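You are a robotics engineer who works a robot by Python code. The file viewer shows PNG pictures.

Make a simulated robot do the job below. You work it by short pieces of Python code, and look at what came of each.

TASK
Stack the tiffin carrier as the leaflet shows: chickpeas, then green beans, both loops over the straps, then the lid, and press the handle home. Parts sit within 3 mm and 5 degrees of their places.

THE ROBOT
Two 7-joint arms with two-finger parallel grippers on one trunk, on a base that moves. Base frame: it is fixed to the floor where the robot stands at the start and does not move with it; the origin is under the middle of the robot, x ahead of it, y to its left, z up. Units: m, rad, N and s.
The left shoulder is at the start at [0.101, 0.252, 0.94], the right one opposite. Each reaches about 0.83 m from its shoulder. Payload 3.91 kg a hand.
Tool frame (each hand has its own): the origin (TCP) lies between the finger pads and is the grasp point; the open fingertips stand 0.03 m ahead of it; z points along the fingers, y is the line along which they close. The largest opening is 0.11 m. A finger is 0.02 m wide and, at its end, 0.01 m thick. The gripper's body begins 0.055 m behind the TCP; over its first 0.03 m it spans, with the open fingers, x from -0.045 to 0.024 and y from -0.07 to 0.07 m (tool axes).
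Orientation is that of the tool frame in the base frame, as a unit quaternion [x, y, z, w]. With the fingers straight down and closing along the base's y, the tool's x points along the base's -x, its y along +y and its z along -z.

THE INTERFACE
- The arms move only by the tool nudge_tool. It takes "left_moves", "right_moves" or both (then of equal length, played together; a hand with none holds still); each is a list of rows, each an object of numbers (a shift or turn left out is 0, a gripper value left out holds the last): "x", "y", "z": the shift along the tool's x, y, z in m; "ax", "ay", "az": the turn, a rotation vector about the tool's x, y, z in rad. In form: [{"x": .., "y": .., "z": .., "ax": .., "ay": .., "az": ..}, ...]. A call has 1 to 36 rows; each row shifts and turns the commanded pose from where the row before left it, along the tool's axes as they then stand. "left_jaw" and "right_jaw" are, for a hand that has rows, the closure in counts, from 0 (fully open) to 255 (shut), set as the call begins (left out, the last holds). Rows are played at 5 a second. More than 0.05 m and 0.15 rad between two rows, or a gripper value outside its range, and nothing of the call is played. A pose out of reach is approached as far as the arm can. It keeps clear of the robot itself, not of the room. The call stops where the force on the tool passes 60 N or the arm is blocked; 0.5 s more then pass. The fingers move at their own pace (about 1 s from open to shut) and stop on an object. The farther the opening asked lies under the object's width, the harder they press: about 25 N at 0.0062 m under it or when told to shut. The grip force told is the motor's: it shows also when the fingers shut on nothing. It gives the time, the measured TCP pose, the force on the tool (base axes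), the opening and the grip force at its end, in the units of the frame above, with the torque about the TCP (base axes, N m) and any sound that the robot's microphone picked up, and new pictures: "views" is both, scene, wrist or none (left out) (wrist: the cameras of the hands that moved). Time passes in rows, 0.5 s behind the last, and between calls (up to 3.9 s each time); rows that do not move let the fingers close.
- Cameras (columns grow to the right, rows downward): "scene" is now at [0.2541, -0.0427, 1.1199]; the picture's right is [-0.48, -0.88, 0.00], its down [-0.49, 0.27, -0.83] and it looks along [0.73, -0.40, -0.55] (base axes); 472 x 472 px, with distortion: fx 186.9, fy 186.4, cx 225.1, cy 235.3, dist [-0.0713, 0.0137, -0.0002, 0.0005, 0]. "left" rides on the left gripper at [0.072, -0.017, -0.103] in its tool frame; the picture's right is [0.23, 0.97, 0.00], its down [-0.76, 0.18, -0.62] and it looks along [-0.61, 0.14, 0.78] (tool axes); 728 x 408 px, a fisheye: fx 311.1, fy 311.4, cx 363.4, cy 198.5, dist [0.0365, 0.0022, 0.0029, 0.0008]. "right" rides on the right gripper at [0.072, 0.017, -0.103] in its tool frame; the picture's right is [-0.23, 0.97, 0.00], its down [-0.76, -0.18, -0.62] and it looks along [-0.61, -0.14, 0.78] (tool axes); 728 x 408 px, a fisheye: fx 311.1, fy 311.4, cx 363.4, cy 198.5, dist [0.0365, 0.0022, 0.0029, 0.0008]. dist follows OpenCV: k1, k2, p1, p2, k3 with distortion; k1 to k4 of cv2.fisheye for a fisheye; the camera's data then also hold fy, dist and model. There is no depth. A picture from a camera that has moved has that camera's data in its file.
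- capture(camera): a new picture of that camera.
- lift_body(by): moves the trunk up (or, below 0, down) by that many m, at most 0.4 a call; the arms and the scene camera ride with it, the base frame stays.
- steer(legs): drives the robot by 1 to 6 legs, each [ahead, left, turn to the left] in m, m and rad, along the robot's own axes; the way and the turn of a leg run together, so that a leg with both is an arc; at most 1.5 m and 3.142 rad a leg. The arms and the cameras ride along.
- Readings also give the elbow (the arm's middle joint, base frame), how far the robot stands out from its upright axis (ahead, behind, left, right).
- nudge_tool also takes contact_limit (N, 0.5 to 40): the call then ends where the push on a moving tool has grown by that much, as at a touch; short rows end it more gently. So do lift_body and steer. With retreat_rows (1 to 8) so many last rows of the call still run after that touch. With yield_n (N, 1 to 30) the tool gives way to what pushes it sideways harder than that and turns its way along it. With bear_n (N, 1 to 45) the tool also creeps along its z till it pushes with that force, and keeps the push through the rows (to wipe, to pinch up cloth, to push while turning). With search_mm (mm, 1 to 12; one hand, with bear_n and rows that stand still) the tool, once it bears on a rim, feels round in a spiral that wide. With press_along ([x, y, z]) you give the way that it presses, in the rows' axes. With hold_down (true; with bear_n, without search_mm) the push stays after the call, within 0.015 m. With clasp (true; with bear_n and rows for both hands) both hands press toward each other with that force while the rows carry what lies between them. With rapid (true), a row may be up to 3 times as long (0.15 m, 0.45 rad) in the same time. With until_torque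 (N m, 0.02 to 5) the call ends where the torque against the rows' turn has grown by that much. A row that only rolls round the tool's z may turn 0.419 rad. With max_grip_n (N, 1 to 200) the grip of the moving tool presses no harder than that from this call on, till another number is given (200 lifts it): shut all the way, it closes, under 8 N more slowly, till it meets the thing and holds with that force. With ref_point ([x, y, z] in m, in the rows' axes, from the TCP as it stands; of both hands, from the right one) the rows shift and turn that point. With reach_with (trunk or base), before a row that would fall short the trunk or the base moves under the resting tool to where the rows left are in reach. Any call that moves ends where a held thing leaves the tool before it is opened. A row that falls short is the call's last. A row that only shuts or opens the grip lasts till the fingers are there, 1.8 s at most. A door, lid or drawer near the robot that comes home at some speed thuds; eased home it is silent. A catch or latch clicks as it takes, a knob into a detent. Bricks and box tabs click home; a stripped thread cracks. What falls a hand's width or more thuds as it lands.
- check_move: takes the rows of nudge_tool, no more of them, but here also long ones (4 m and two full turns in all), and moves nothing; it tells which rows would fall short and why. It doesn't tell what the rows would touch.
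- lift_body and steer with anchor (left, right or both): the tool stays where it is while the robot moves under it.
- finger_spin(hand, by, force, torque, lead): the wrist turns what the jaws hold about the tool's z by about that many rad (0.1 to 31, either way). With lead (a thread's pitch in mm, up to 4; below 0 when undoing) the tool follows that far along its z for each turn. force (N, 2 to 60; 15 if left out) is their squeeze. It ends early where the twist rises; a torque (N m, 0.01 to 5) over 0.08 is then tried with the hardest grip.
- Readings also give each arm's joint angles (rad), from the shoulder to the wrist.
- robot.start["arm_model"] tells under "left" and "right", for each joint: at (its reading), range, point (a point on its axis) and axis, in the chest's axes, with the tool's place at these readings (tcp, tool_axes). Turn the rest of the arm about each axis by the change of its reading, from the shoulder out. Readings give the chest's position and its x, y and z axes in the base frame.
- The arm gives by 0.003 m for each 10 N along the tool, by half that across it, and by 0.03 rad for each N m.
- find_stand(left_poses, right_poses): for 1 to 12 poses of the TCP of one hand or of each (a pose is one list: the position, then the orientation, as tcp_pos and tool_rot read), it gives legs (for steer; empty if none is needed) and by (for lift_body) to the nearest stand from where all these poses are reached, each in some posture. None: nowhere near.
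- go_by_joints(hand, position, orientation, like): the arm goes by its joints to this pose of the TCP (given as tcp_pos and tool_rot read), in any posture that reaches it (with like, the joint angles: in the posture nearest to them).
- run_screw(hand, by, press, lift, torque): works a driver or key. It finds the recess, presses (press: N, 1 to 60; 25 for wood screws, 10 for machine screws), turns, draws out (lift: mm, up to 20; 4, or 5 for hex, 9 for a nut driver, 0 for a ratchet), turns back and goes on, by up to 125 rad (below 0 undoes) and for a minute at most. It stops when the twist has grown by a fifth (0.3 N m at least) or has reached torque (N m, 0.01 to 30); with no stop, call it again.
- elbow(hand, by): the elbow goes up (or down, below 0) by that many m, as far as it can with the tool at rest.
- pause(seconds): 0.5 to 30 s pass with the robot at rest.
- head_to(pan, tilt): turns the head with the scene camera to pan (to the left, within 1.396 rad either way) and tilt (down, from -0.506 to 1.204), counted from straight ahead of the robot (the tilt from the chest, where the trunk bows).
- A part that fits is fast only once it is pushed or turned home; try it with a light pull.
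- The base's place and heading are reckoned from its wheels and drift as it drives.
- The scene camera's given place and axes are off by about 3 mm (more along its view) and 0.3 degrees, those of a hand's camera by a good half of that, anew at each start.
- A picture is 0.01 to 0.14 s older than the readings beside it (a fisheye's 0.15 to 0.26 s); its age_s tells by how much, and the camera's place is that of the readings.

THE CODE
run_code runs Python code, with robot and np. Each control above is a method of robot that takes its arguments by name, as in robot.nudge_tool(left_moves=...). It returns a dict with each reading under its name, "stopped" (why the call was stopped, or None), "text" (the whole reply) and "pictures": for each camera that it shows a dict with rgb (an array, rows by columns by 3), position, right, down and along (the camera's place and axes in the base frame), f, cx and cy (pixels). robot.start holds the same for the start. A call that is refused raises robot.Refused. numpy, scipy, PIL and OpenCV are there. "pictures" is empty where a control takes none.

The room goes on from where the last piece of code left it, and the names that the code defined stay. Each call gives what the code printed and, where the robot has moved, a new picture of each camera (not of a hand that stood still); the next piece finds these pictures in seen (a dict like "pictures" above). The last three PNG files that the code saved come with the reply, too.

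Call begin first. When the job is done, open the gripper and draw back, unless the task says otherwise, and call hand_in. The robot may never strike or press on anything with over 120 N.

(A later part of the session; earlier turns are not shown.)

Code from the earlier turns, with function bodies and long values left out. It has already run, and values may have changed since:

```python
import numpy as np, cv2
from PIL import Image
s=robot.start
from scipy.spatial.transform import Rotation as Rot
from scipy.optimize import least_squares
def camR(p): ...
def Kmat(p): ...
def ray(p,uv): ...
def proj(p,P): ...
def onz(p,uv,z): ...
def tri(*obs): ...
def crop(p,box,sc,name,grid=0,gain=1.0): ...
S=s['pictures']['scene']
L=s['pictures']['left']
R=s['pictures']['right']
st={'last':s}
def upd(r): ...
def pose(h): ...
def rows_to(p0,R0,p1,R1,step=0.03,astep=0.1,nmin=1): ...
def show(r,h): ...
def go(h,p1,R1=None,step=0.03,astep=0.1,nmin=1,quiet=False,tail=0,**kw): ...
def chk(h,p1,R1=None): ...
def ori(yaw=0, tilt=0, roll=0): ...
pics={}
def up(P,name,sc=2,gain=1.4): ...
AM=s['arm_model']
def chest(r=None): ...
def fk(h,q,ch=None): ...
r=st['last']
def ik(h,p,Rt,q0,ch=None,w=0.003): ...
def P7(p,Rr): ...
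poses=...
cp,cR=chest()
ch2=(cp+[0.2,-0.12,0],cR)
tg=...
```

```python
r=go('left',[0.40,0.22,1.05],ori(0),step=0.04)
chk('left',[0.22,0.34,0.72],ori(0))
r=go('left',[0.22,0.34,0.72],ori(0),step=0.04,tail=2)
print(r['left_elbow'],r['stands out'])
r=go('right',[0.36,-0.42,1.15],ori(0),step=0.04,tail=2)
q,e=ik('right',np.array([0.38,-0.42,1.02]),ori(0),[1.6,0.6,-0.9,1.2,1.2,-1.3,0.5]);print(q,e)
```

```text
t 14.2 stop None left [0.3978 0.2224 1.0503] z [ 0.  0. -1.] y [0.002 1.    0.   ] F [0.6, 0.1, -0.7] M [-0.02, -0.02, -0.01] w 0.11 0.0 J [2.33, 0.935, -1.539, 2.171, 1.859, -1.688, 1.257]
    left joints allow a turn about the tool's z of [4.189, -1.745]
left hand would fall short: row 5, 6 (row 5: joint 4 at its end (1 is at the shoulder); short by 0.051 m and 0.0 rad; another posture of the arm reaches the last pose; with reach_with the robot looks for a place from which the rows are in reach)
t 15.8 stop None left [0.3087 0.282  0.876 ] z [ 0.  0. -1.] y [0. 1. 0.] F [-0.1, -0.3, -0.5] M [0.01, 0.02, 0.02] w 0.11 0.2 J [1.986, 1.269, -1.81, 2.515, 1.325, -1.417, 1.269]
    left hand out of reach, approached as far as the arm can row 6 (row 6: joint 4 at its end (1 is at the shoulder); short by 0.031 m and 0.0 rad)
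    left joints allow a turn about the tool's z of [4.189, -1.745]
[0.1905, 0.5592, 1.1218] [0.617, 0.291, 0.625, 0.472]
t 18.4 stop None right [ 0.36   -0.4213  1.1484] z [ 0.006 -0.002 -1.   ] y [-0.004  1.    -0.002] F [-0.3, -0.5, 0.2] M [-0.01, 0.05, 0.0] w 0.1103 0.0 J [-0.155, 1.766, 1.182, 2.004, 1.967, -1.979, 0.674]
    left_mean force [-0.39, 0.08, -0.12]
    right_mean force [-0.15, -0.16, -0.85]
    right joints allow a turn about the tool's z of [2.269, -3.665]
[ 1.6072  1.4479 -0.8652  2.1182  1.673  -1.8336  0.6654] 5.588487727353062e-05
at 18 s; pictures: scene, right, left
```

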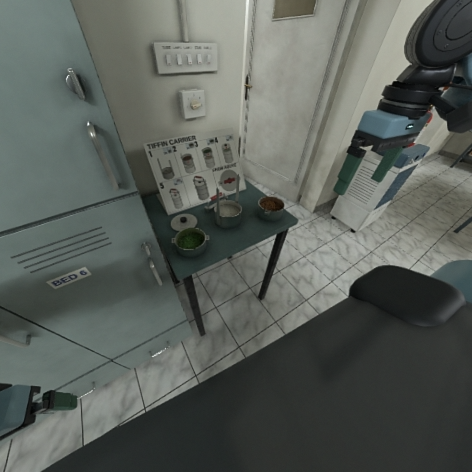

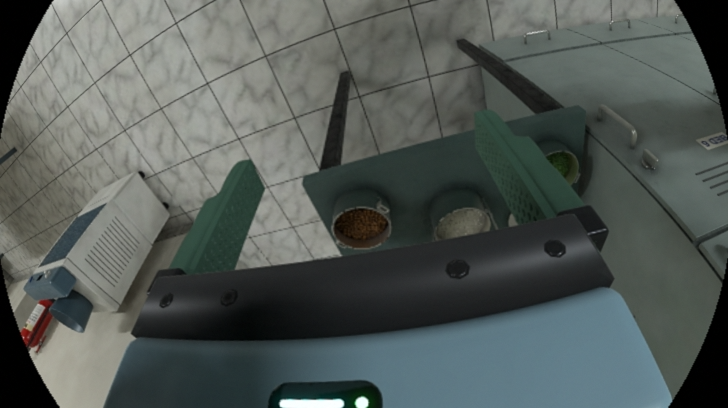

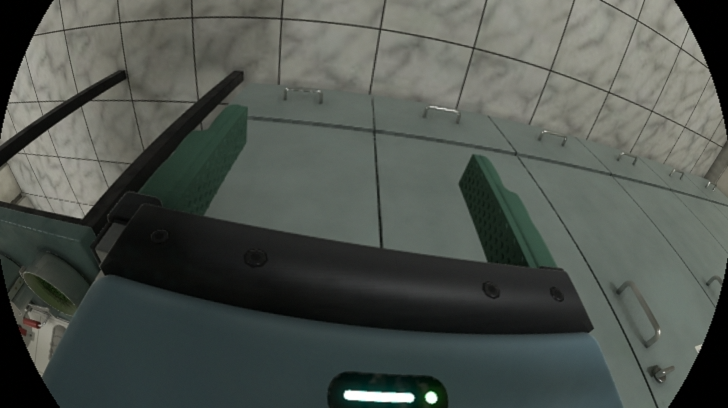

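```python
chk('left',[0.30,0.33,0.72],ori(0))
r=go('left',[0.33,0.33,0.72],ori(0),step=0.04,tail=1)
chk('left',[0.16,0.36,0.55],ori(0))
r=go('left',[0.17,0.36,0.57],ori(0),step=0.04,tail=1)
print(r['left_elbow'],r['stands out'])
q,e=ik('right',np.array([0.38,-0.42,1.10]),ori(0),[1.6,0.6,-0.9,1.2,1.2,-1.3,0.5]);print(q,e)
r=upd(robot.go_by_joints(hand='right',position=[0.38,-0.42,1.10],orientation=[0,1,0,0],like=[float(v) for v in q])); show(r,'right'); print(r['stands out'])
```

```text
every row is in reach
t 19.9 stop None left [0.3281 0.3308 0.7202] z [-0.006  0.002 -1.   ] y [0.    1.    0.002] F [0.2, -0.1, 0.1] M [0.01, 0.0, 0.01] w 0.11 0.1 J [1.669, 1.208, -1.965, 2.15, 1.0, -1.061, 1.122]
    left joints allow a turn about the tool's z of [4.189, -1.92]
every row is in reach
t 21.7 stop None left [0.1675 0.3557 0.571 ] z [ 0.002 -0.006 -1.   ] y [-0.002  1.    -0.006] F [-0.9, -0.2, -0.2] M [-0.01, 0.0, 0.02] w 0.11 0.0 J [1.185, 1.145, -2.117, 1.97, 0.302, -0.745, 1.569]
    left joints allow a turn about the tool's z of [4.887, -1.745]
[0.1563, 0.5454, 1.0053] [0.412, 0.291, 0.62, 0.643]
[ 2.1321  1.3925 -1.1746  2.0276  1.8168 -1.9971  0.6918] 0.00016614877633540077
t 27.1 stop None right [ 0.3808 -0.4204  1.1003] z [ 0.004  0.002 -1.   ] y [0.004 1.    0.002] F [-0.4, -0.1, 0.7] M [-0.02, -0.01, 0.0] w 0.1103 0.1 J [1.972, 1.388, -1.028, 2.037, 1.792, -2.004, 0.7]
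[0.432, 0.289, 0.618, 0.645]
at 27 s; pictures: scene, right, left
```

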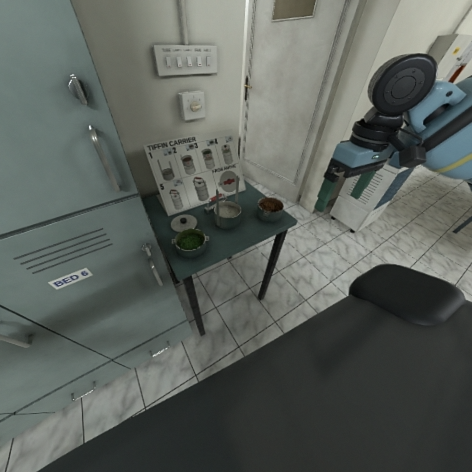

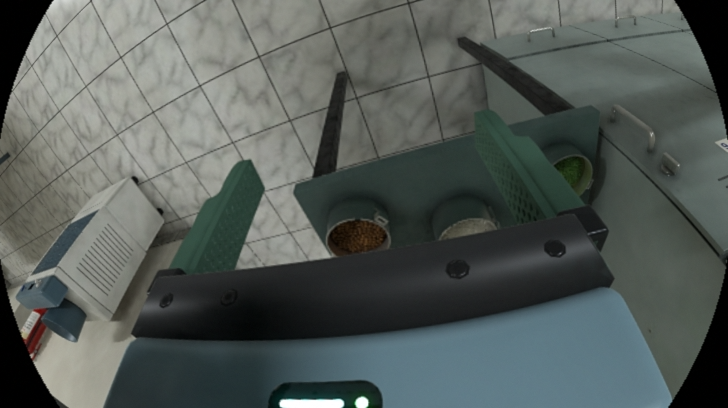

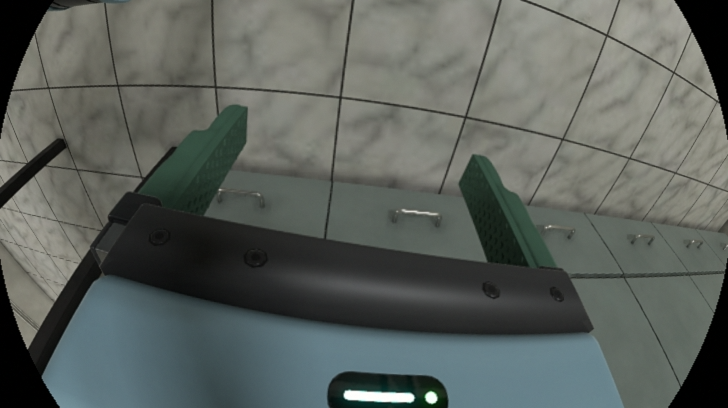

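```python
r=upd(robot.steer(legs=[[0.0,-0.13,0.0],[0.19,0.0,0.0]])); print(r['text'])
r=upd(robot.head_to(pan=-0.45,tilt=0.8))
```

```text
time_s: 30.4
left_tcp_pos: [0.3549, 0.2248, 0.5702]
left_tool_rot: [-0.003, 1.0, 0.0, 0.002]
left_force: [0.1, -0.2, -0.2]
left_moment: [-0.02, 0.02, -0.01]
left_gripper_width: 0.11
left_gripper_force: 0.1
left_joint angles: [1.173, 1.129, -2.121, 1.948, 0.302, -0.733, 1.574]
left_elbow: [0.343, 0.4094, 1.0085]
right_tcp_pos: [0.5677, -0.5504, 1.0999]
right_tool_rot: [0.0, 1.0, 0.001, 0.001]
right_force: [0.3, 0.5, -1.0]
right_moment: [-0.03, 0.01, -0.01]
right_gripper_width: 0.1103
right_gripper_force: 0.1
right_joint angles: [1.972, 1.386, -1.026, 2.035, 1.794, -2.005, 0.7]
right_elbow: [0.3364, -0.7082, 1.1548]
trunk travel left (down, up): [-0.406, 0.109]
robot x, y, heading: [0.1838, -0.1307, 0.005]
stands out: [0.433, 0.288, 0.618, 0.645]
chest position: [0.2302, -0.132, 1.1516]
chest axes: [[0.8968, 0.0031, -0.4424], [-0.0035, 1.0, -0.0001], [0.4424, 0.0017, 0.8968]]
head pan, tilt: [-0.452, 0.801]
at 31 s; pictures: scene, right, left
```

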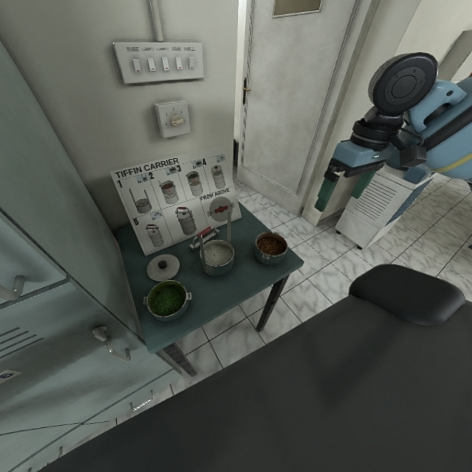

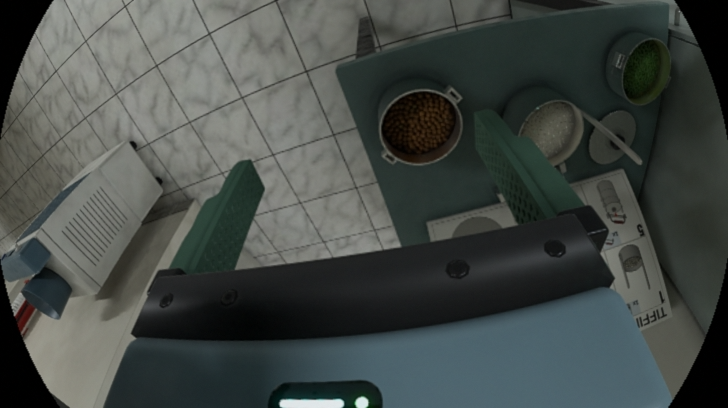

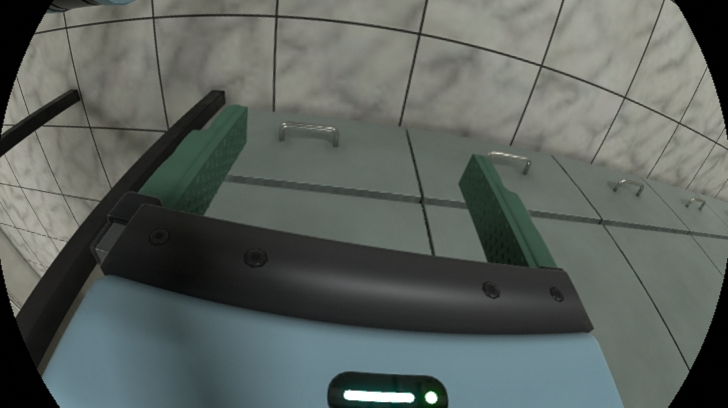

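```python
def snap(name,cam='right'):
    robot.pause(seconds=0.5)
    r=robot.capture(camera=cam)
    P=r['pictures'][cam]
    rr=upd(robot.pause(seconds=0.5))
    P['tcp']=np.array(rr[cam+'_tcp_pos']) if cam!='scene' else None
    P['rot']=Rot.from_quat(rr[cam+'_tool_rot']) if cam!='scene' else None
    pics[name]=P; return P
def save(P,name,sc=2,gain=1.5):
    crop(P,(0,0,P['rgb'].shape[1],300 if P['model']=='fisheye' else P['rgb'].shape[0]),sc,name,grid=50,gain=gain)
P=snap('a0'); 
print('tip?',onz(P,(640,162),0.97))
go('right',[0.65,-0.51,0.97],ori(0),tail=1); save(snap('a1'),'a.png')
go('right',[0.68,-0.51,0.91],ori(0),tail=1); save(snap('a2'),'b.png')
go('right',[0.68,-0.51,0.91],ori(45),tail=1); save(snap('a3'),'c.png')
print(pics['a3']['position'], pics['a3']['tcp'])
```

```text
tip? [[ 0.6977 -0.2577  0.97  ]]
t 34.2 stop None right [ 0.6504 -0.5116  0.9709] z [ 0.002  0.002 -1.   ] y [-0.     1.     0.002] F [-0.2, -0.2, 0.1] M [0.02, -0.01, -0.01] w 0.1103 0.0 J [1.737, 1.189, -1.154, 1.904, 1.513, -1.738, 0.693]
    right joints allow a turn about the tool's z of [2.269, -3.665]
t 36.4 stop None right [ 0.6802 -0.5112  0.9092] z [-0.004 -0.006 -1.   ] y [-0.     1.    -0.006] F [-0.5, -0.3, 0.2] M [0.02, -0.01, -0.02] w 0.1103 0.2 J [1.674, 1.108, -1.243, 1.77, 1.417, -1.614, 0.635]
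    right joints allow a turn about the tool's z of [2.269, -3.491]
t 39.4 stop None right [ 0.6796 -0.5083  0.9114] z [-0.001  0.002 -1.   ] y [-0.706  0.708  0.002] F [0.0, 1.2, -0.4] M [0.03, -0.01, 0.01] w 0.1103 0.0 J [1.696, 1.114, -1.269, 1.778, 1.433, -1.6, -0.14]
    right joints allow a turn about the tool's z of [3.142, -2.793]
[ 0.6169 -0.5469  1.0142] [ 0.6796 -0.5082  0.9115]
at 40 s; pictures: scene, right, a.png, b.png, c.png
```

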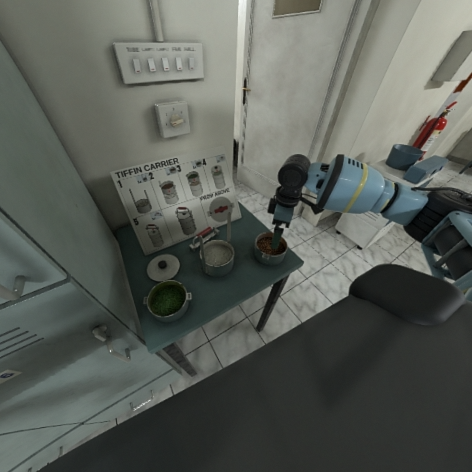

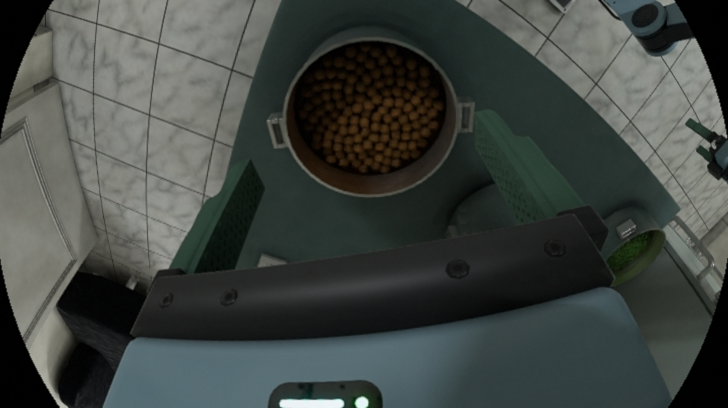

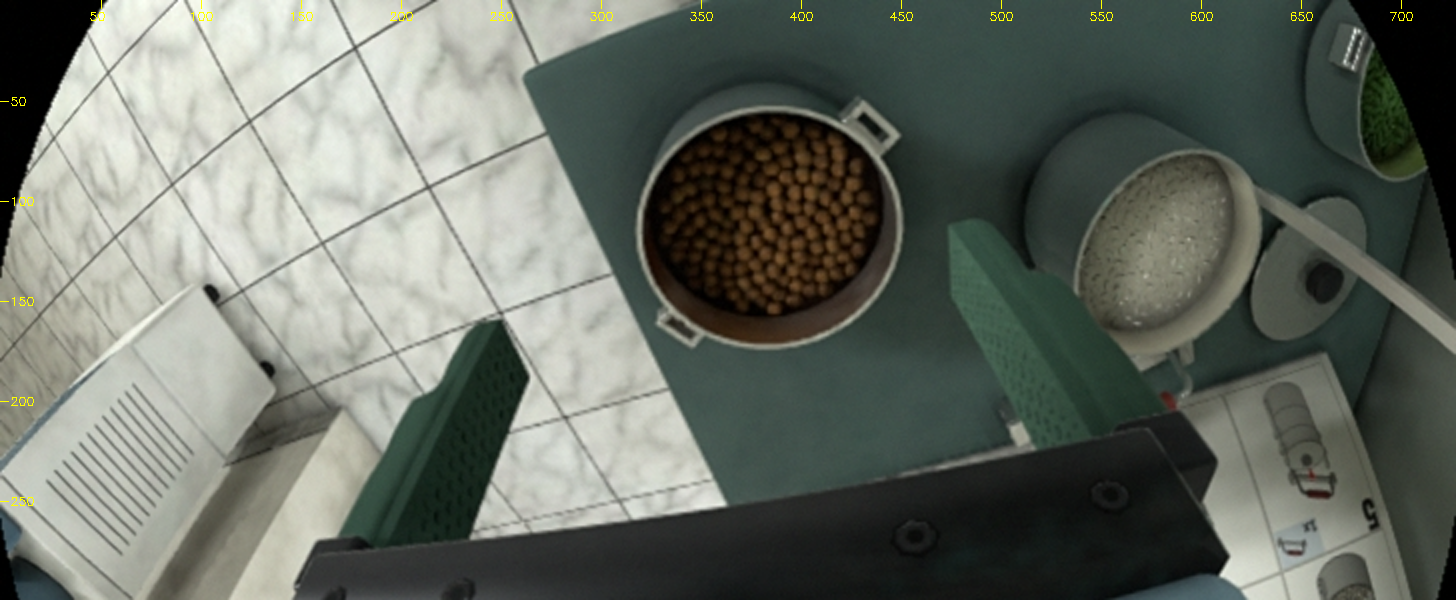

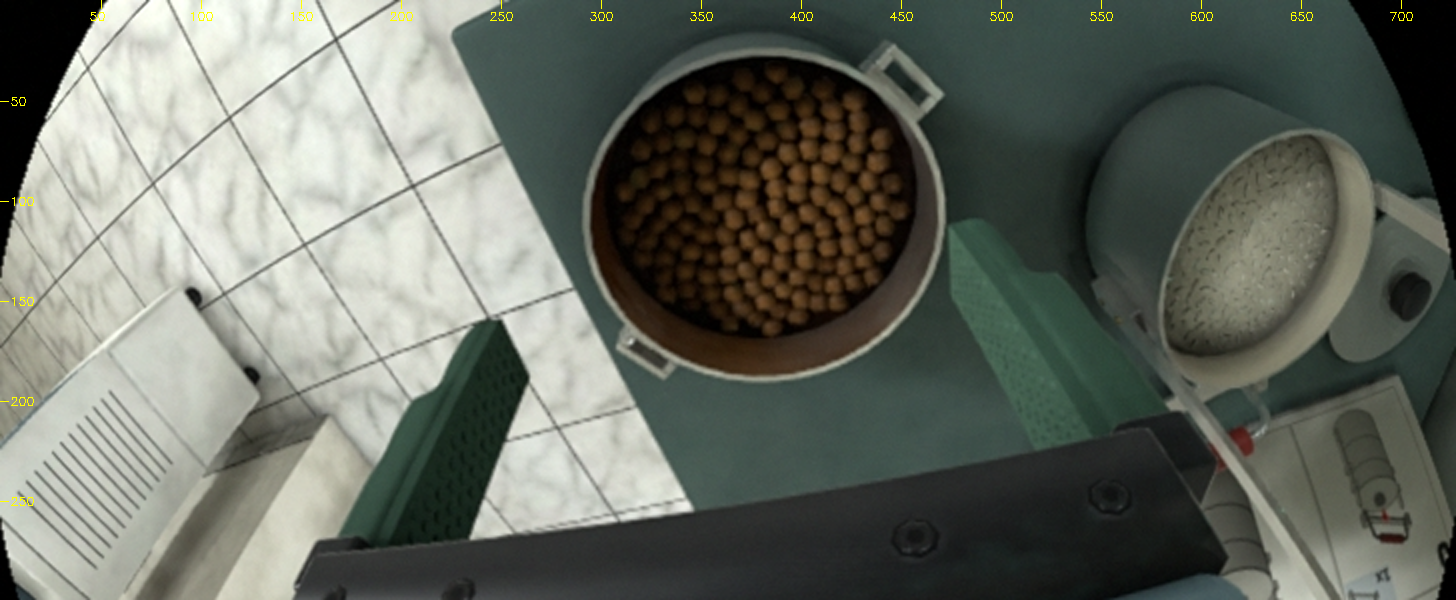

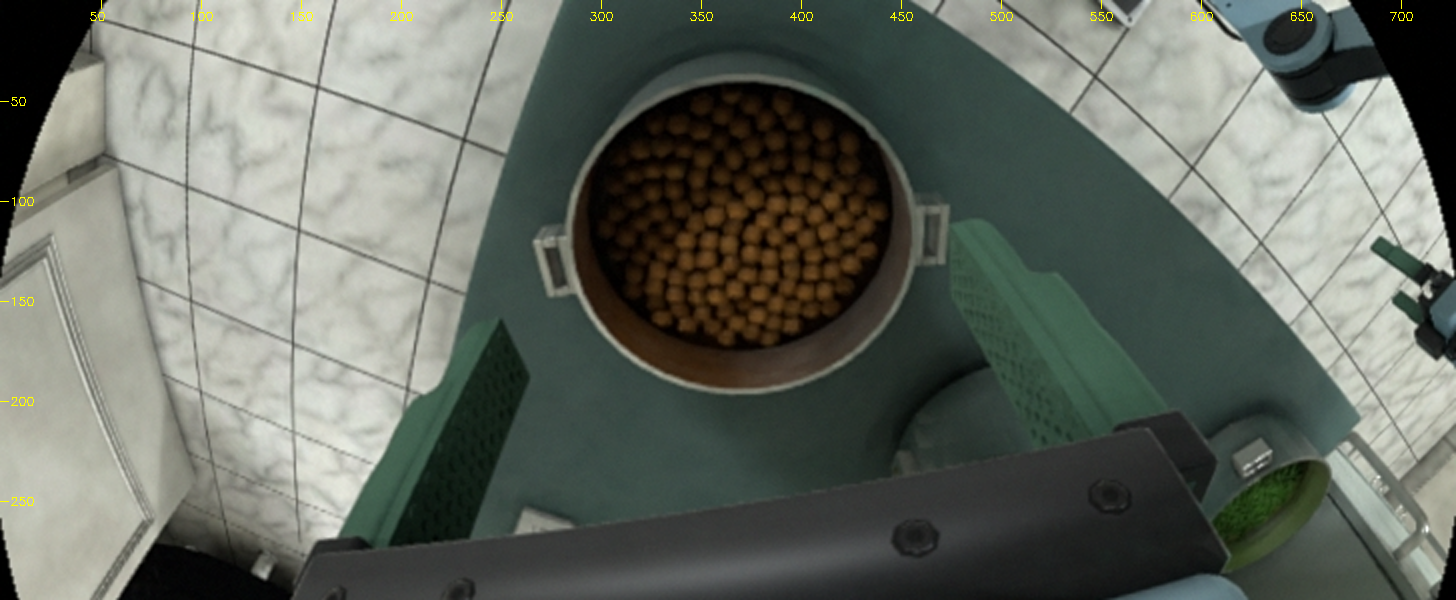

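```python
from scipy.ndimage import map_coordinates, gaussian_filter, gaussian_filter1d
def gray(P,sg=0.5): return gaussian_filter(P['rgb'].astype(float).mean(2),sg)
def circ(c,r,th,n=None):
    u=np.c_[np.cos(th),np.sin(th),0*th]
    if n is not None:
        u=Rot.from_rotvec([n[0],n[1],0]).apply(u)
    return np.array(c)+r*u
def ridge_pts(P,c,r,th,win=5,mode='ridge',n=None,thr=8):
    g=gray(P); uv=proj(P,circ(c,r,th,n)); uv2=proj(P,circ(c,r+0.001,th,n))
    t=proj(P,circ(c,r,th+0.01,n))-uv; t/=np.linalg.norm(t,axis=1)[:,None]
    nn=np.c_[t[:,1],-t[:,0]]; nn*=np.sign(((uv2-uv)*nn).sum(1))[:,None]
    ss=np.arange(-win-4,win+4.01,0.1); out=[]
    for a,b in zip(uv,nn):
        pts=a+ss[:,None]*b
        if pts.min()<0 or pts[:,0].max()>g.shape[1]-1 or pts[:,1].max()>g.shape[0]-1: continue
        pr=map_coordinates(g,[pts[:,1],pts[:,0]],order=1)
        if mode=='ridge': sc=gaussian_filter1d(pr,5)-gaussian_filter1d(pr,25)
        elif mode=='out': sc=-gaussian_filter1d(pr,7,order=1)*30
        else: sc=gaussian_filter1d(pr,7,order=1)*30
        sc[np.abs(ss)>win]=-1e9
        i=np.argmax(sc)
        if sc[i]>thr and abs(ss[i])<win-0.2: out.append(pts[i])
    return np.array(out).reshape(-1,2)
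def fitcirc(Ps,c,r,wins=(8,4,2.5),fixr=False,fixz=False,mode='ridge',th=None,thr=8):
    th=np.linspace(0,2*np.pi,120,endpoint=False) if th is None else th
    x=np.r_[c,r]
    for w in wins:
        obs=[ridge_pts(P,x[:3],x[3],th,w,mode,thr=thr) for P in Ps]
        def f(v):
            res=[]
            for P,o in zip(Ps,obs):
                if len(o)==0: continue
                X=onz(P,o,v[2]); res.append((np.hypot(X[:,0]-v[0],X[:,1]-v[1])-v[3])*1000)
            res.append([(v[3]-r)*1e5*fixr,(v[2]-c[2])*1e5*fixz])
            return np.concatenate(res)
        so=least_squares(f,x,loss='soft_l1',f_scale=0.3,x_scale=0.001); x=so.x
    print('circle',x,'n',[len(o) for o in obs],'med res mm',np.median(np.abs(so.fun)).round(2))
    return x
def ortho(P,c,z,half=0.085,res=0.0002,yaw=0,gain=1.6,grid=0.01):
    # picture: right = -y', up = +x'  (axes turned by yaw)
    n=int(2*half/res); a=(np.arange(n)-n/2+.5)*res
    U,V=np.meshgrid(a,a); cs,sn=np.cos(np.radians(yaw)),np.sin(np.radians(yaw))
    xl,yl=-V,-U
    X=np.stack([c[0]+cs*xl-sn*yl,c[1]+sn*xl+cs*yl,np.full_like(U,z)],-1)
    uv=proj(P,X.reshape(-1,3)).reshape(n,n,2).astype(np.float32)
    im=cv2.remap(P['rgb'],uv[...,0],uv[...,1],cv2.INTER_CUBIC)
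    im=np.clip(im*float(gain),0,255).astype(np.uint8)
    if grid:
        for k in range(-int(half/grid),int(half/grid)+1):
            for j in range(-int(half/grid),int(half/grid)+1):
                cv2.circle(im,(int(round(n/2-.5+k*grid/res)),int(round(n/2-.5+j*grid/res))),1,(255,255,0) if k and j else (255,0,0),-1)
    return im
print(tri((pics['a1'],(384,113)),(pics['a2'],(382,107)),(pics['a3'],(371,117))))
print(tri((pics['a1'],(435,62)),(pics['a2'],(451,40.5)),(pics['a3'],(465,116))))
print(tri((pics['a1'],(339.5,164)),(pics['a2'],(322,177)),(pics['a3'],(277,132))))
c=fitcirc([pics[k] for k in ['a0','a1','a2','a3']],[0.675,-0.497,0.835],0.054,wins=(12,8,4,2.5))
for k in ['a0','a1','a2','a3']: fitcirc([pics[k]],c[:3],c[3],wins=(3,2.5),fixz=True)
Image.fromarray(np.hstack([ortho(pics[k],c,c[2],res=0.00025) for k in ['a2','a3']])).save('a.png')
cC=c
```

```text
(array([ 0.6825, -0.5   ,  0.8317]), [array([-0.8, -2. ]), array([0.7, 2.6]), array([0.2, 0.3])])
(array([ 0.6467, -0.4532,  0.8384]), [array([-1.1, -0.3]), array([1.9, 1.1]), array([ 0.2, -0.6])])
(array([ 0.7167, -0.5478,  0.843 ]), [array([-1.1, -1.3]), array([1.2, 1.4]), array([-0. ,  0.5])])
circle [ 0.6835 -0.4999  0.8425  0.0532] n [120, 120, 120, 116] med res mm 0.65
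circle [ 0.6826 -0.4997  0.8425  0.0535] n [120] med res mm 0.13
circle [ 0.6849 -0.4997  0.8425  0.0535] n [120] med res mm 0.07
circle [ 0.6826 -0.5007  0.8425  0.0531] n [120] med res mm 0.08
circle [ 0.6839 -0.4996  0.8425  0.053 ] n [114] med res mm 0.05
at 40 s; pictures: a.png
```

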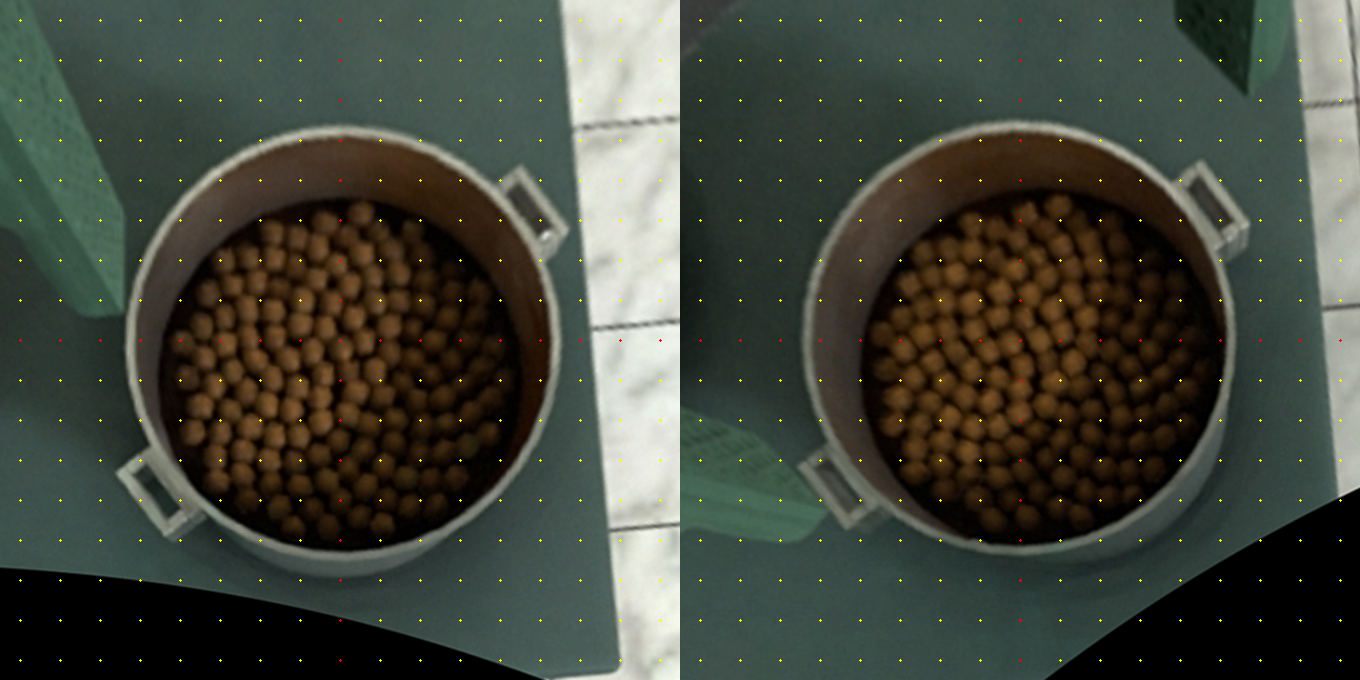

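```python
go('right',[0.66,-0.51,1.08],ori(45),tail=1,quiet=True)
go('right',[0.70,-0.35,1.08],ori(30),tail=1); save(snap('b1'),'a.png')
go('right',[0.72,-0.31,1.08],ori(-20),tail=1); save(snap('b2'),'b.png')
go('right',[0.70,-0.33,1.08],ori(110),tail=1); save(snap('b3'),'c.png')
```

```text
t 44.1 stop None right [ 0.7016 -0.352   1.0786] z [ 0.002 -0.006 -1.   ] y [-0.497  0.868 -0.006] F [-0.5, 0.2, 0.5] M [-0.04, 0.0, 0.0] w 0.1103 0.1 J [2.217, 0.731, -1.436, 1.689, 1.738, -1.812, 0.469]
    right joints allow a turn about the tool's z of [2.618, -3.491]
t 47.5 stop None right [ 0.7183 -0.3086  1.0816] z [-0.004 -0.001 -1.   ] y [ 0.341  0.94  -0.003] F [0.1, -0.7, -0.8] M [0.01, -0.03, 0.0] w 0.1103 0.0 J [2.248, 0.602, -1.494, 1.583, 1.759, -1.768, 1.356]
    right joints allow a turn about the tool's z of [1.571, -4.363]
t 53.4 stop None right [ 0.701  -0.3314  1.0801] z [ 0.002  0.003 -1.   ] y [-0.94  -0.341 -0.003] F [-0.3, 0.0, 0.5] M [0.06, -0.01, 0.0] w 0.1103 0.1 J [2.19, 0.686, -1.419, 1.686, 1.73, -1.805, -0.888]
    right joints allow a turn about the tool's z of [3.84, -2.094]
at 54 s; pictures: scene, right, a.png, b.png, c.png
```

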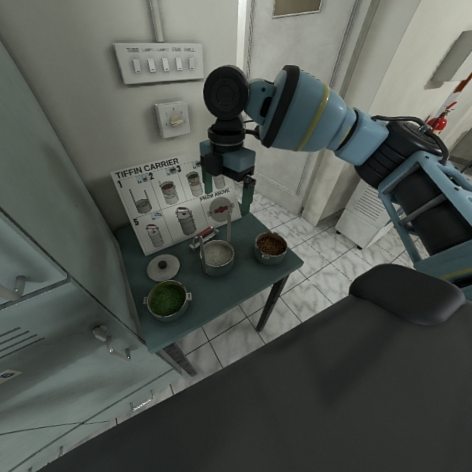

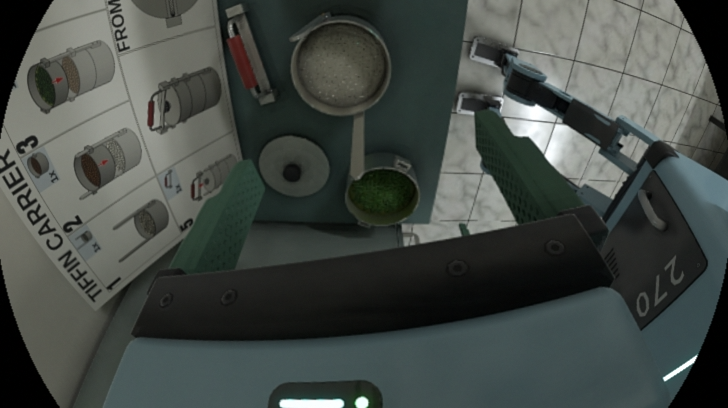

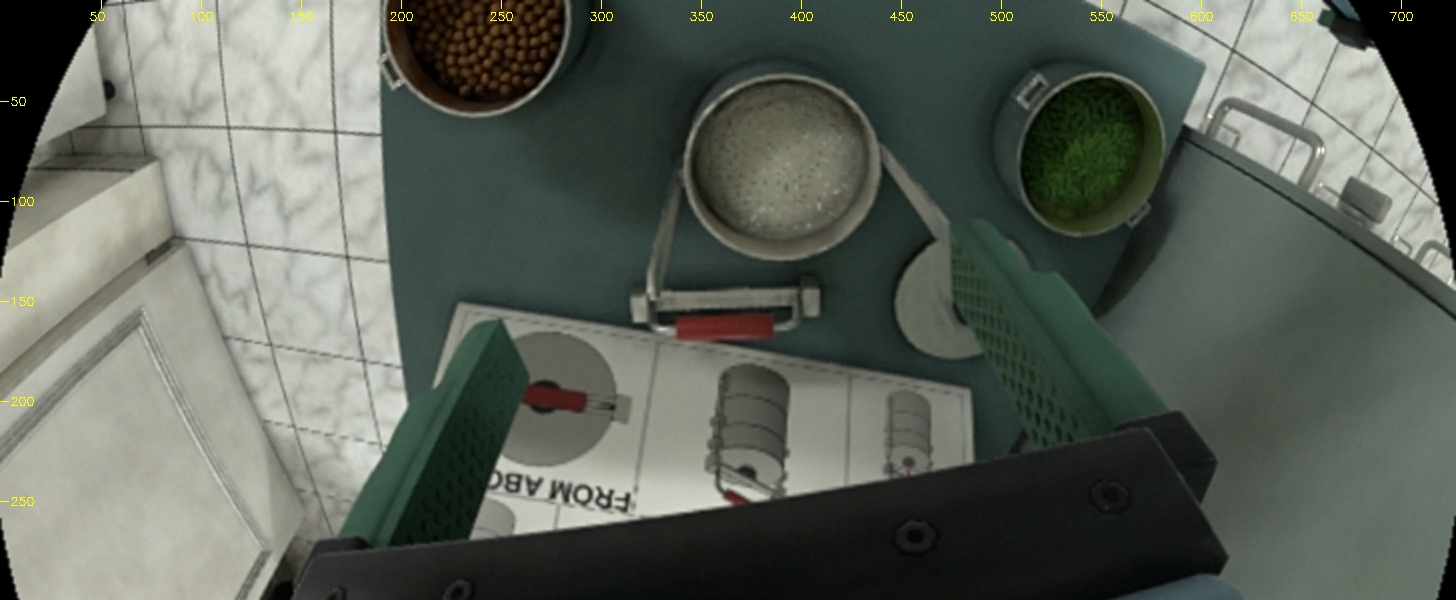

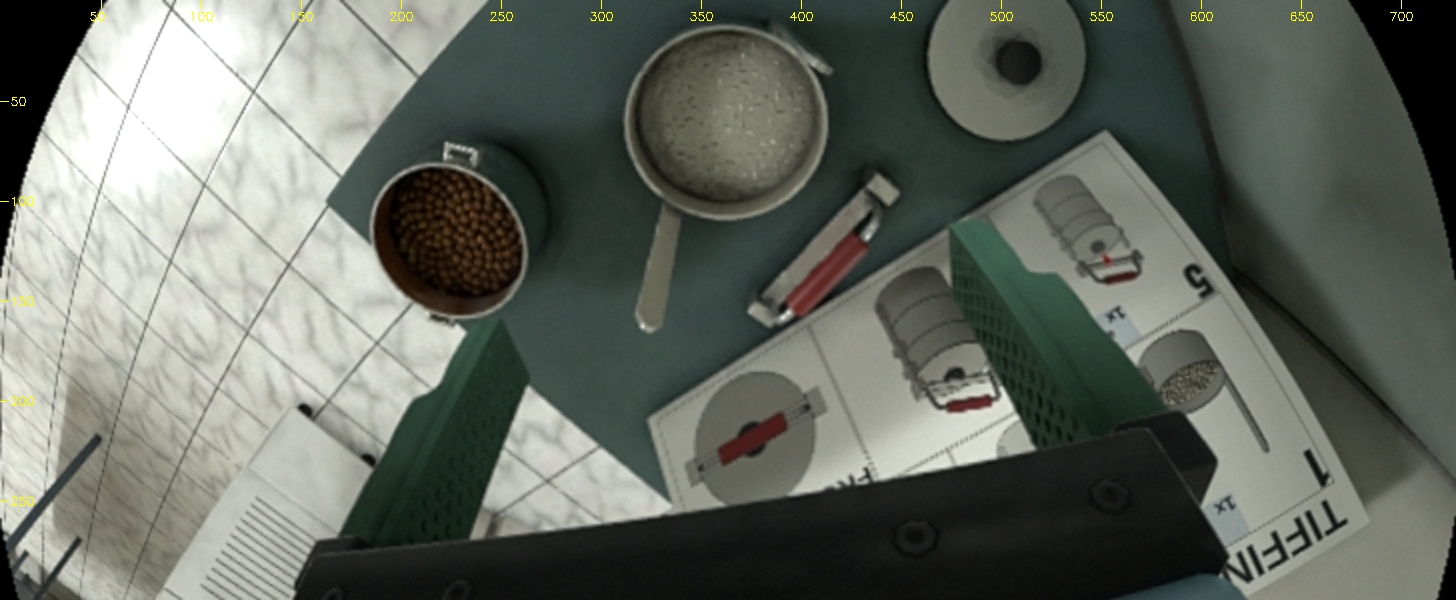

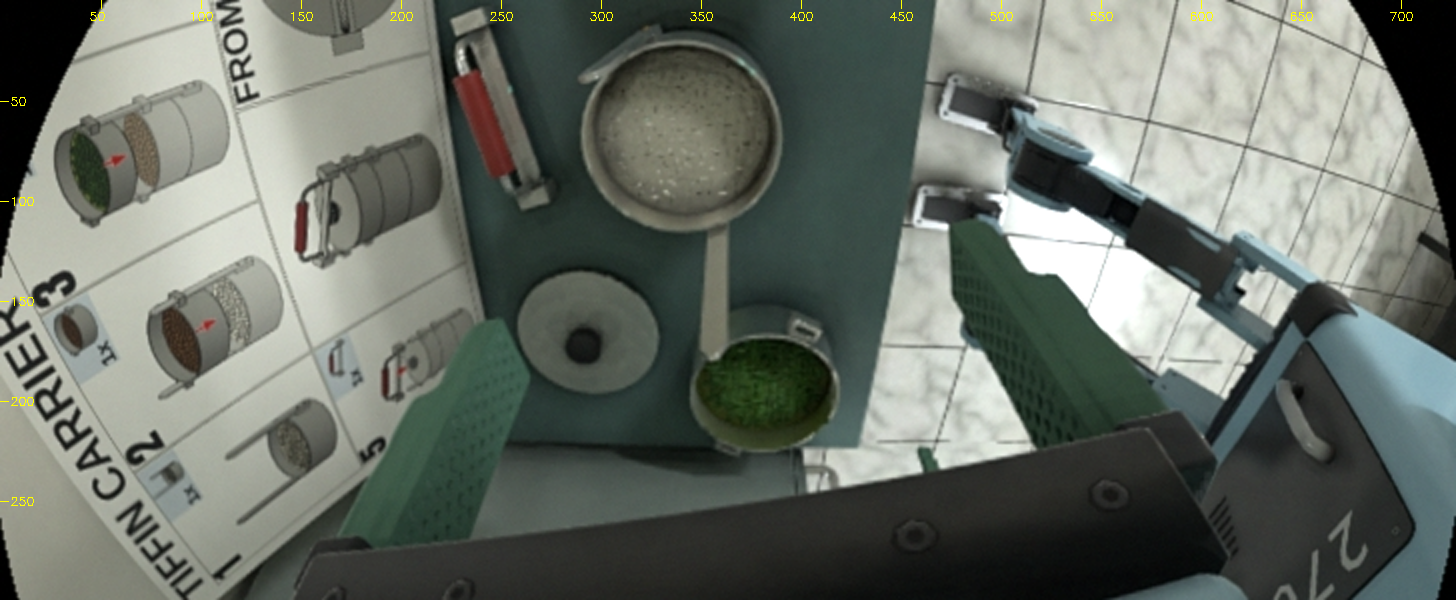

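```python
B=[pics[k] for k in ['b1','b2','b3']]
print('tipR',tri((B[0],(326,149)),(B[1],(324,166)),(B[2],(289.5,40))))
print('tipL',tri((B[1],(415,36)),(B[2],(355,179)),(pics['a0'],(641,163))))
X,_=tri((B[0],(390,83)),(B[1],(362,61)),(B[2],(340,66)));print(X)
cR_=fitcirc(B,[X[0],X[1],0.8425],0.0532,wins=(10,6,3,2.5))
for P in B: fitcirc([P],cR_[:3],cR_[3],wins=(3,2.5),fixz=True)
X,_=tri((B[0],(545,76)),(B[2],(382,196)));print(X)
cB=fitcirc([B[0],B[2]],[X[0],X[1],0.8425],0.0532,wins=(10,6,3,2.5))
print('knob',tri((B[1],(508,31)),(B[2],(291,173))))
crop(B[0],(300,120,430,190),8,'a.png',gain=1.5,grid=10)
crop(B[1],(300,0,460,175),6,'b.png',gain=1.5,grid=10)
crop(B[2],(210,0,400,200),5,'c.png',gain=1.5,grid=10)
```

```text
tipR (array([ 0.7504, -0.366 ,  0.9771]), [array([0.8, 0.7]), array([1.6, 1.3]), array([ 3. , -1.9])])
tipL (array([ 0.6991, -0.2564,  0.9719]), [array([-0.5, -2.2]), array([-0.9, -1.3]), array([0.5, 0.8])])
[ 0.7235 -0.3136  0.8406]
circle [ 0.7231 -0.3132  0.8515  0.0529] n [120, 116, 119] med res mm 0.66
circle [ 0.7235 -0.3139  0.8515  0.053 ] n [120] med res mm 0.11
circle [ 0.7215 -0.3129  0.8515  0.0531] n [115] med res mm 0.09
circle [ 0.7236 -0.3124  0.8515  0.0528] n [119] med res mm 0.13
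[ 0.6482 -0.1238  0.8199]
circle [ 0.6491 -0.1291  0.8323  0.0532] n [103, 86] med res mm 0.41
knob (array([ 0.7843, -0.1423,  0.8096]), [array([1., 1.]), array([ 1.1, -0.5])])
at 54 s; pictures: a.png, b.png, c.png
```

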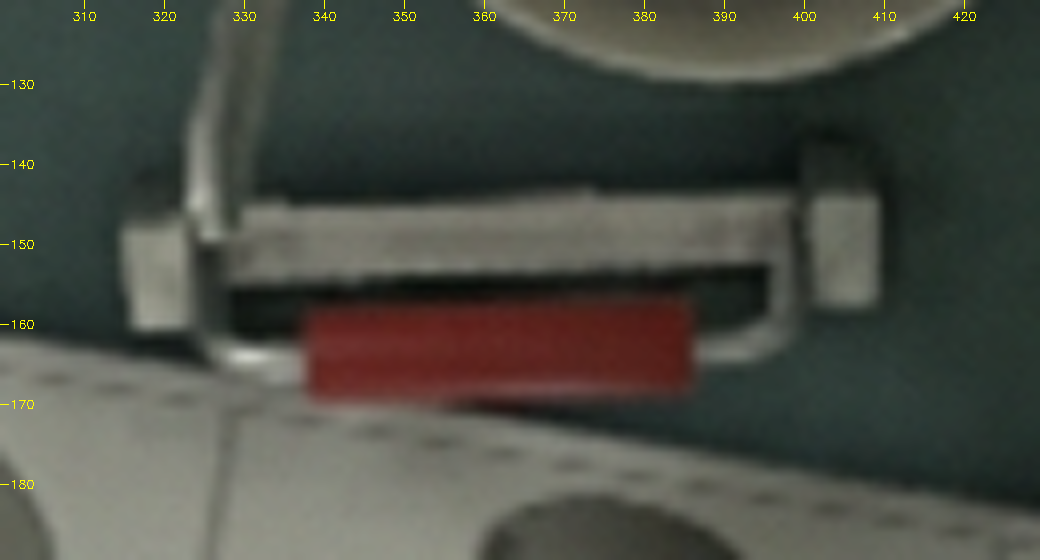

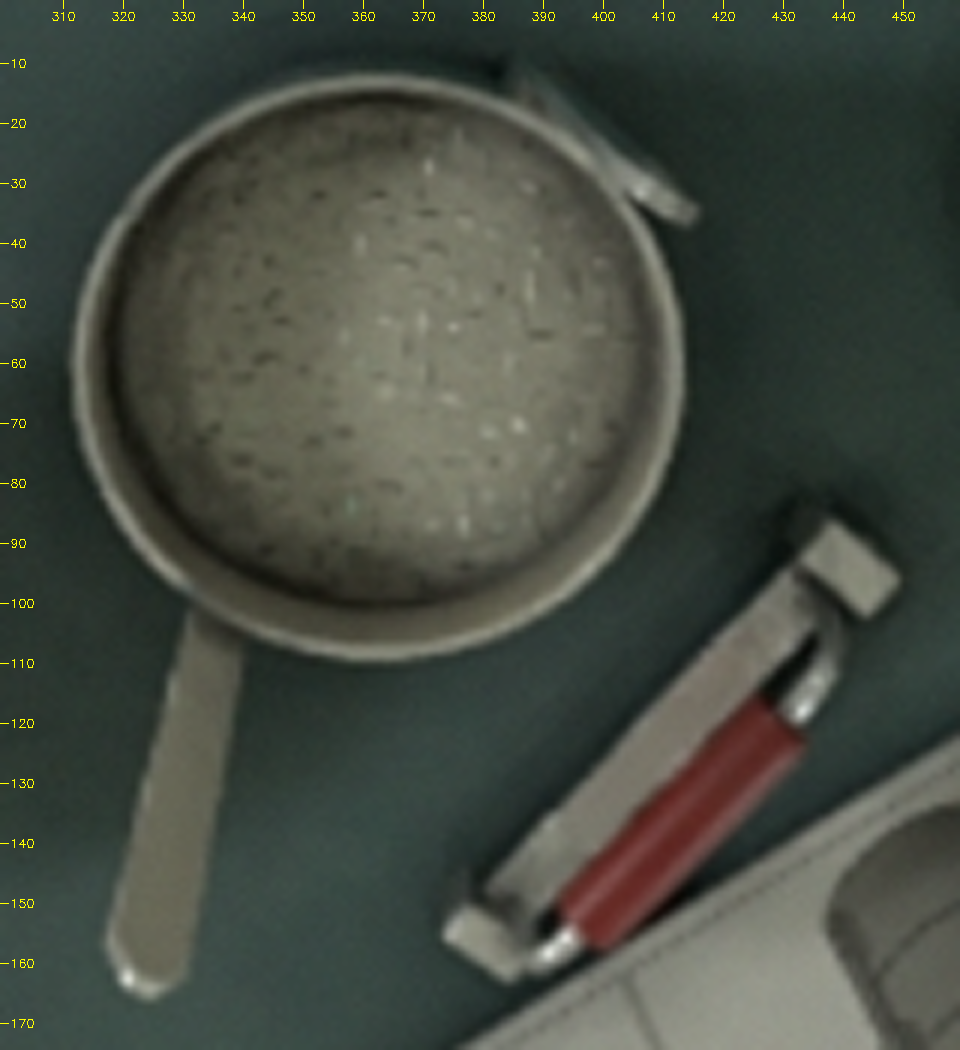

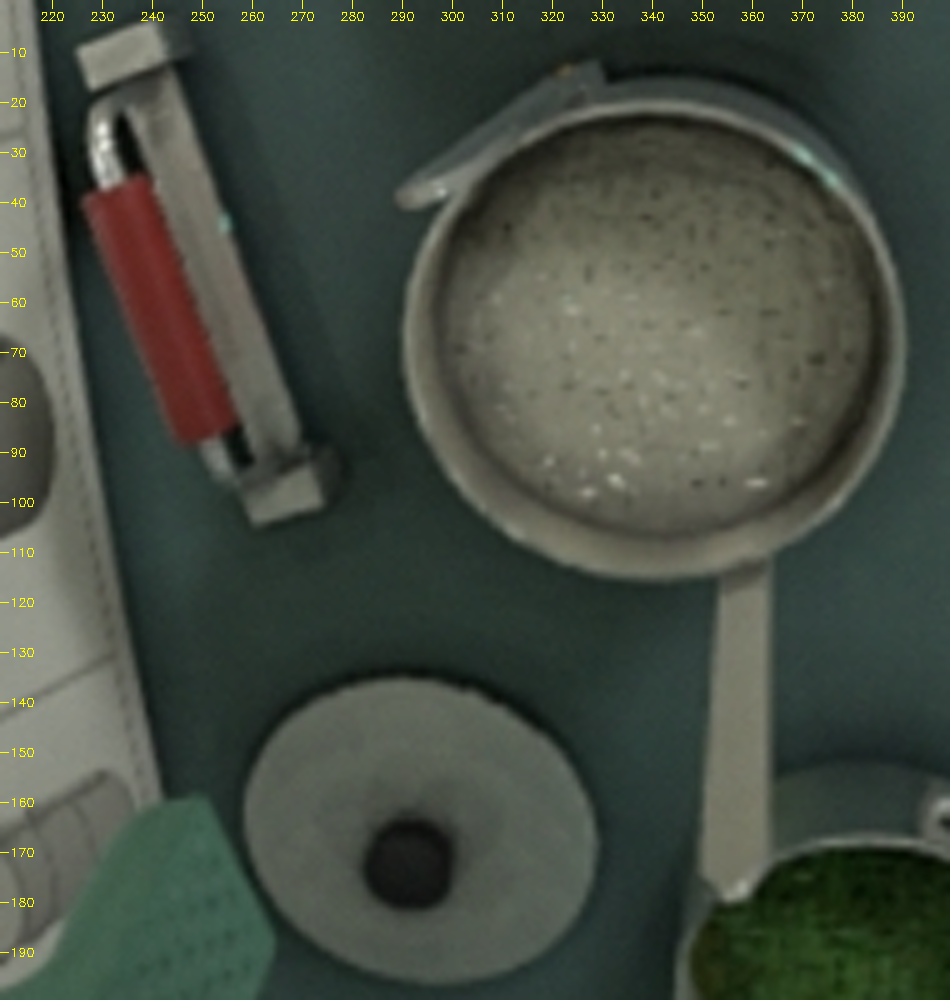

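```python
seq=[('c1',[0.675,-0.30,1.04],ori(116)),('c2',[0.72,-0.27,1.04],ori(160)),('c3',[0.70,-0.22,1.04],ori(75)),('c4',[0.66,-0.42,1.04],ori(116)),]
for n,p,o in seq:
    go('right',p,o,tail=1,quiet=True); snap(n)
go('right',[0.64,-0.53,1.03],ori(126),tail=1,quiet=True)
seq=[('d1',[0.64,-0.53,0.93],ori(126)),('d2',[0.675,-0.52,0.93],ori(180)),('d3',[0.67,-0.53,0.92],ori(90))]
for n,p,o in seq:
    go('right',p,o,tail=1); snap(n)
def sheet(names,name,gain=1.5):
    ims=[np.clip(pics[k]['rgb'][:300]*gain,0,255).astype(np.uint8).copy() for k in names]
    for im,k in zip(ims,names): cv2.putText(im,k,(5,15),0,0.5,(255,255,0),1)
    if len(ims)%2: ims.append(ims[0]*0)
    Image.fromarray(np.vstack([np.hstack(ims[i:i+2]) for i in range(0,len(ims),2)])).save(name)
sheet(['c1','c2','c3','c4','d1','d2','d3'],'a.png')
```

```text
t 69.5 stop None right [ 0.6389 -0.5288  0.9315] z [-0.004 -0.003 -1.   ] y [-0.806 -0.591  0.004] F [0.4, 0.3, 0.8] M [0.02, -0.02, 0.02] w 0.1103 0.0 J [1.929, 1.271, -1.496, 1.922, 1.532, -1.559, -1.546]
    right joints allow a turn about the tool's z of [4.538, -1.396]
t 72.9 stop None right [ 0.6757 -0.5215  0.9291] z [ 0.     0.004 -1.   ] y [-0.008 -1.    -0.004] F [0.5, 0.6, 0.3] M [-0.01, -0.02, 0.01] w 0.1103 0.0 J [1.963, 1.171, -1.52, 1.796, 1.539, -1.557, -2.508]
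    right joints allow a turn about the tool's z of [5.411, -0.349]
t 77.7 stop None right [ 0.6701 -0.5286  0.9183] z [ 0.006  0.    -1.   ] y [-1.    -0.004 -0.006] F [0.4, -0.1, -0.3] M [0.01, 0.02, 0.02] w 0.1103 0.0 J [1.894, 1.196, -1.47, 1.808, 1.508, -1.545, -0.96]
    right joints allow a turn about the tool's z of [3.84, -1.92]
at 79 s; pictures: scene, right, a.png
```

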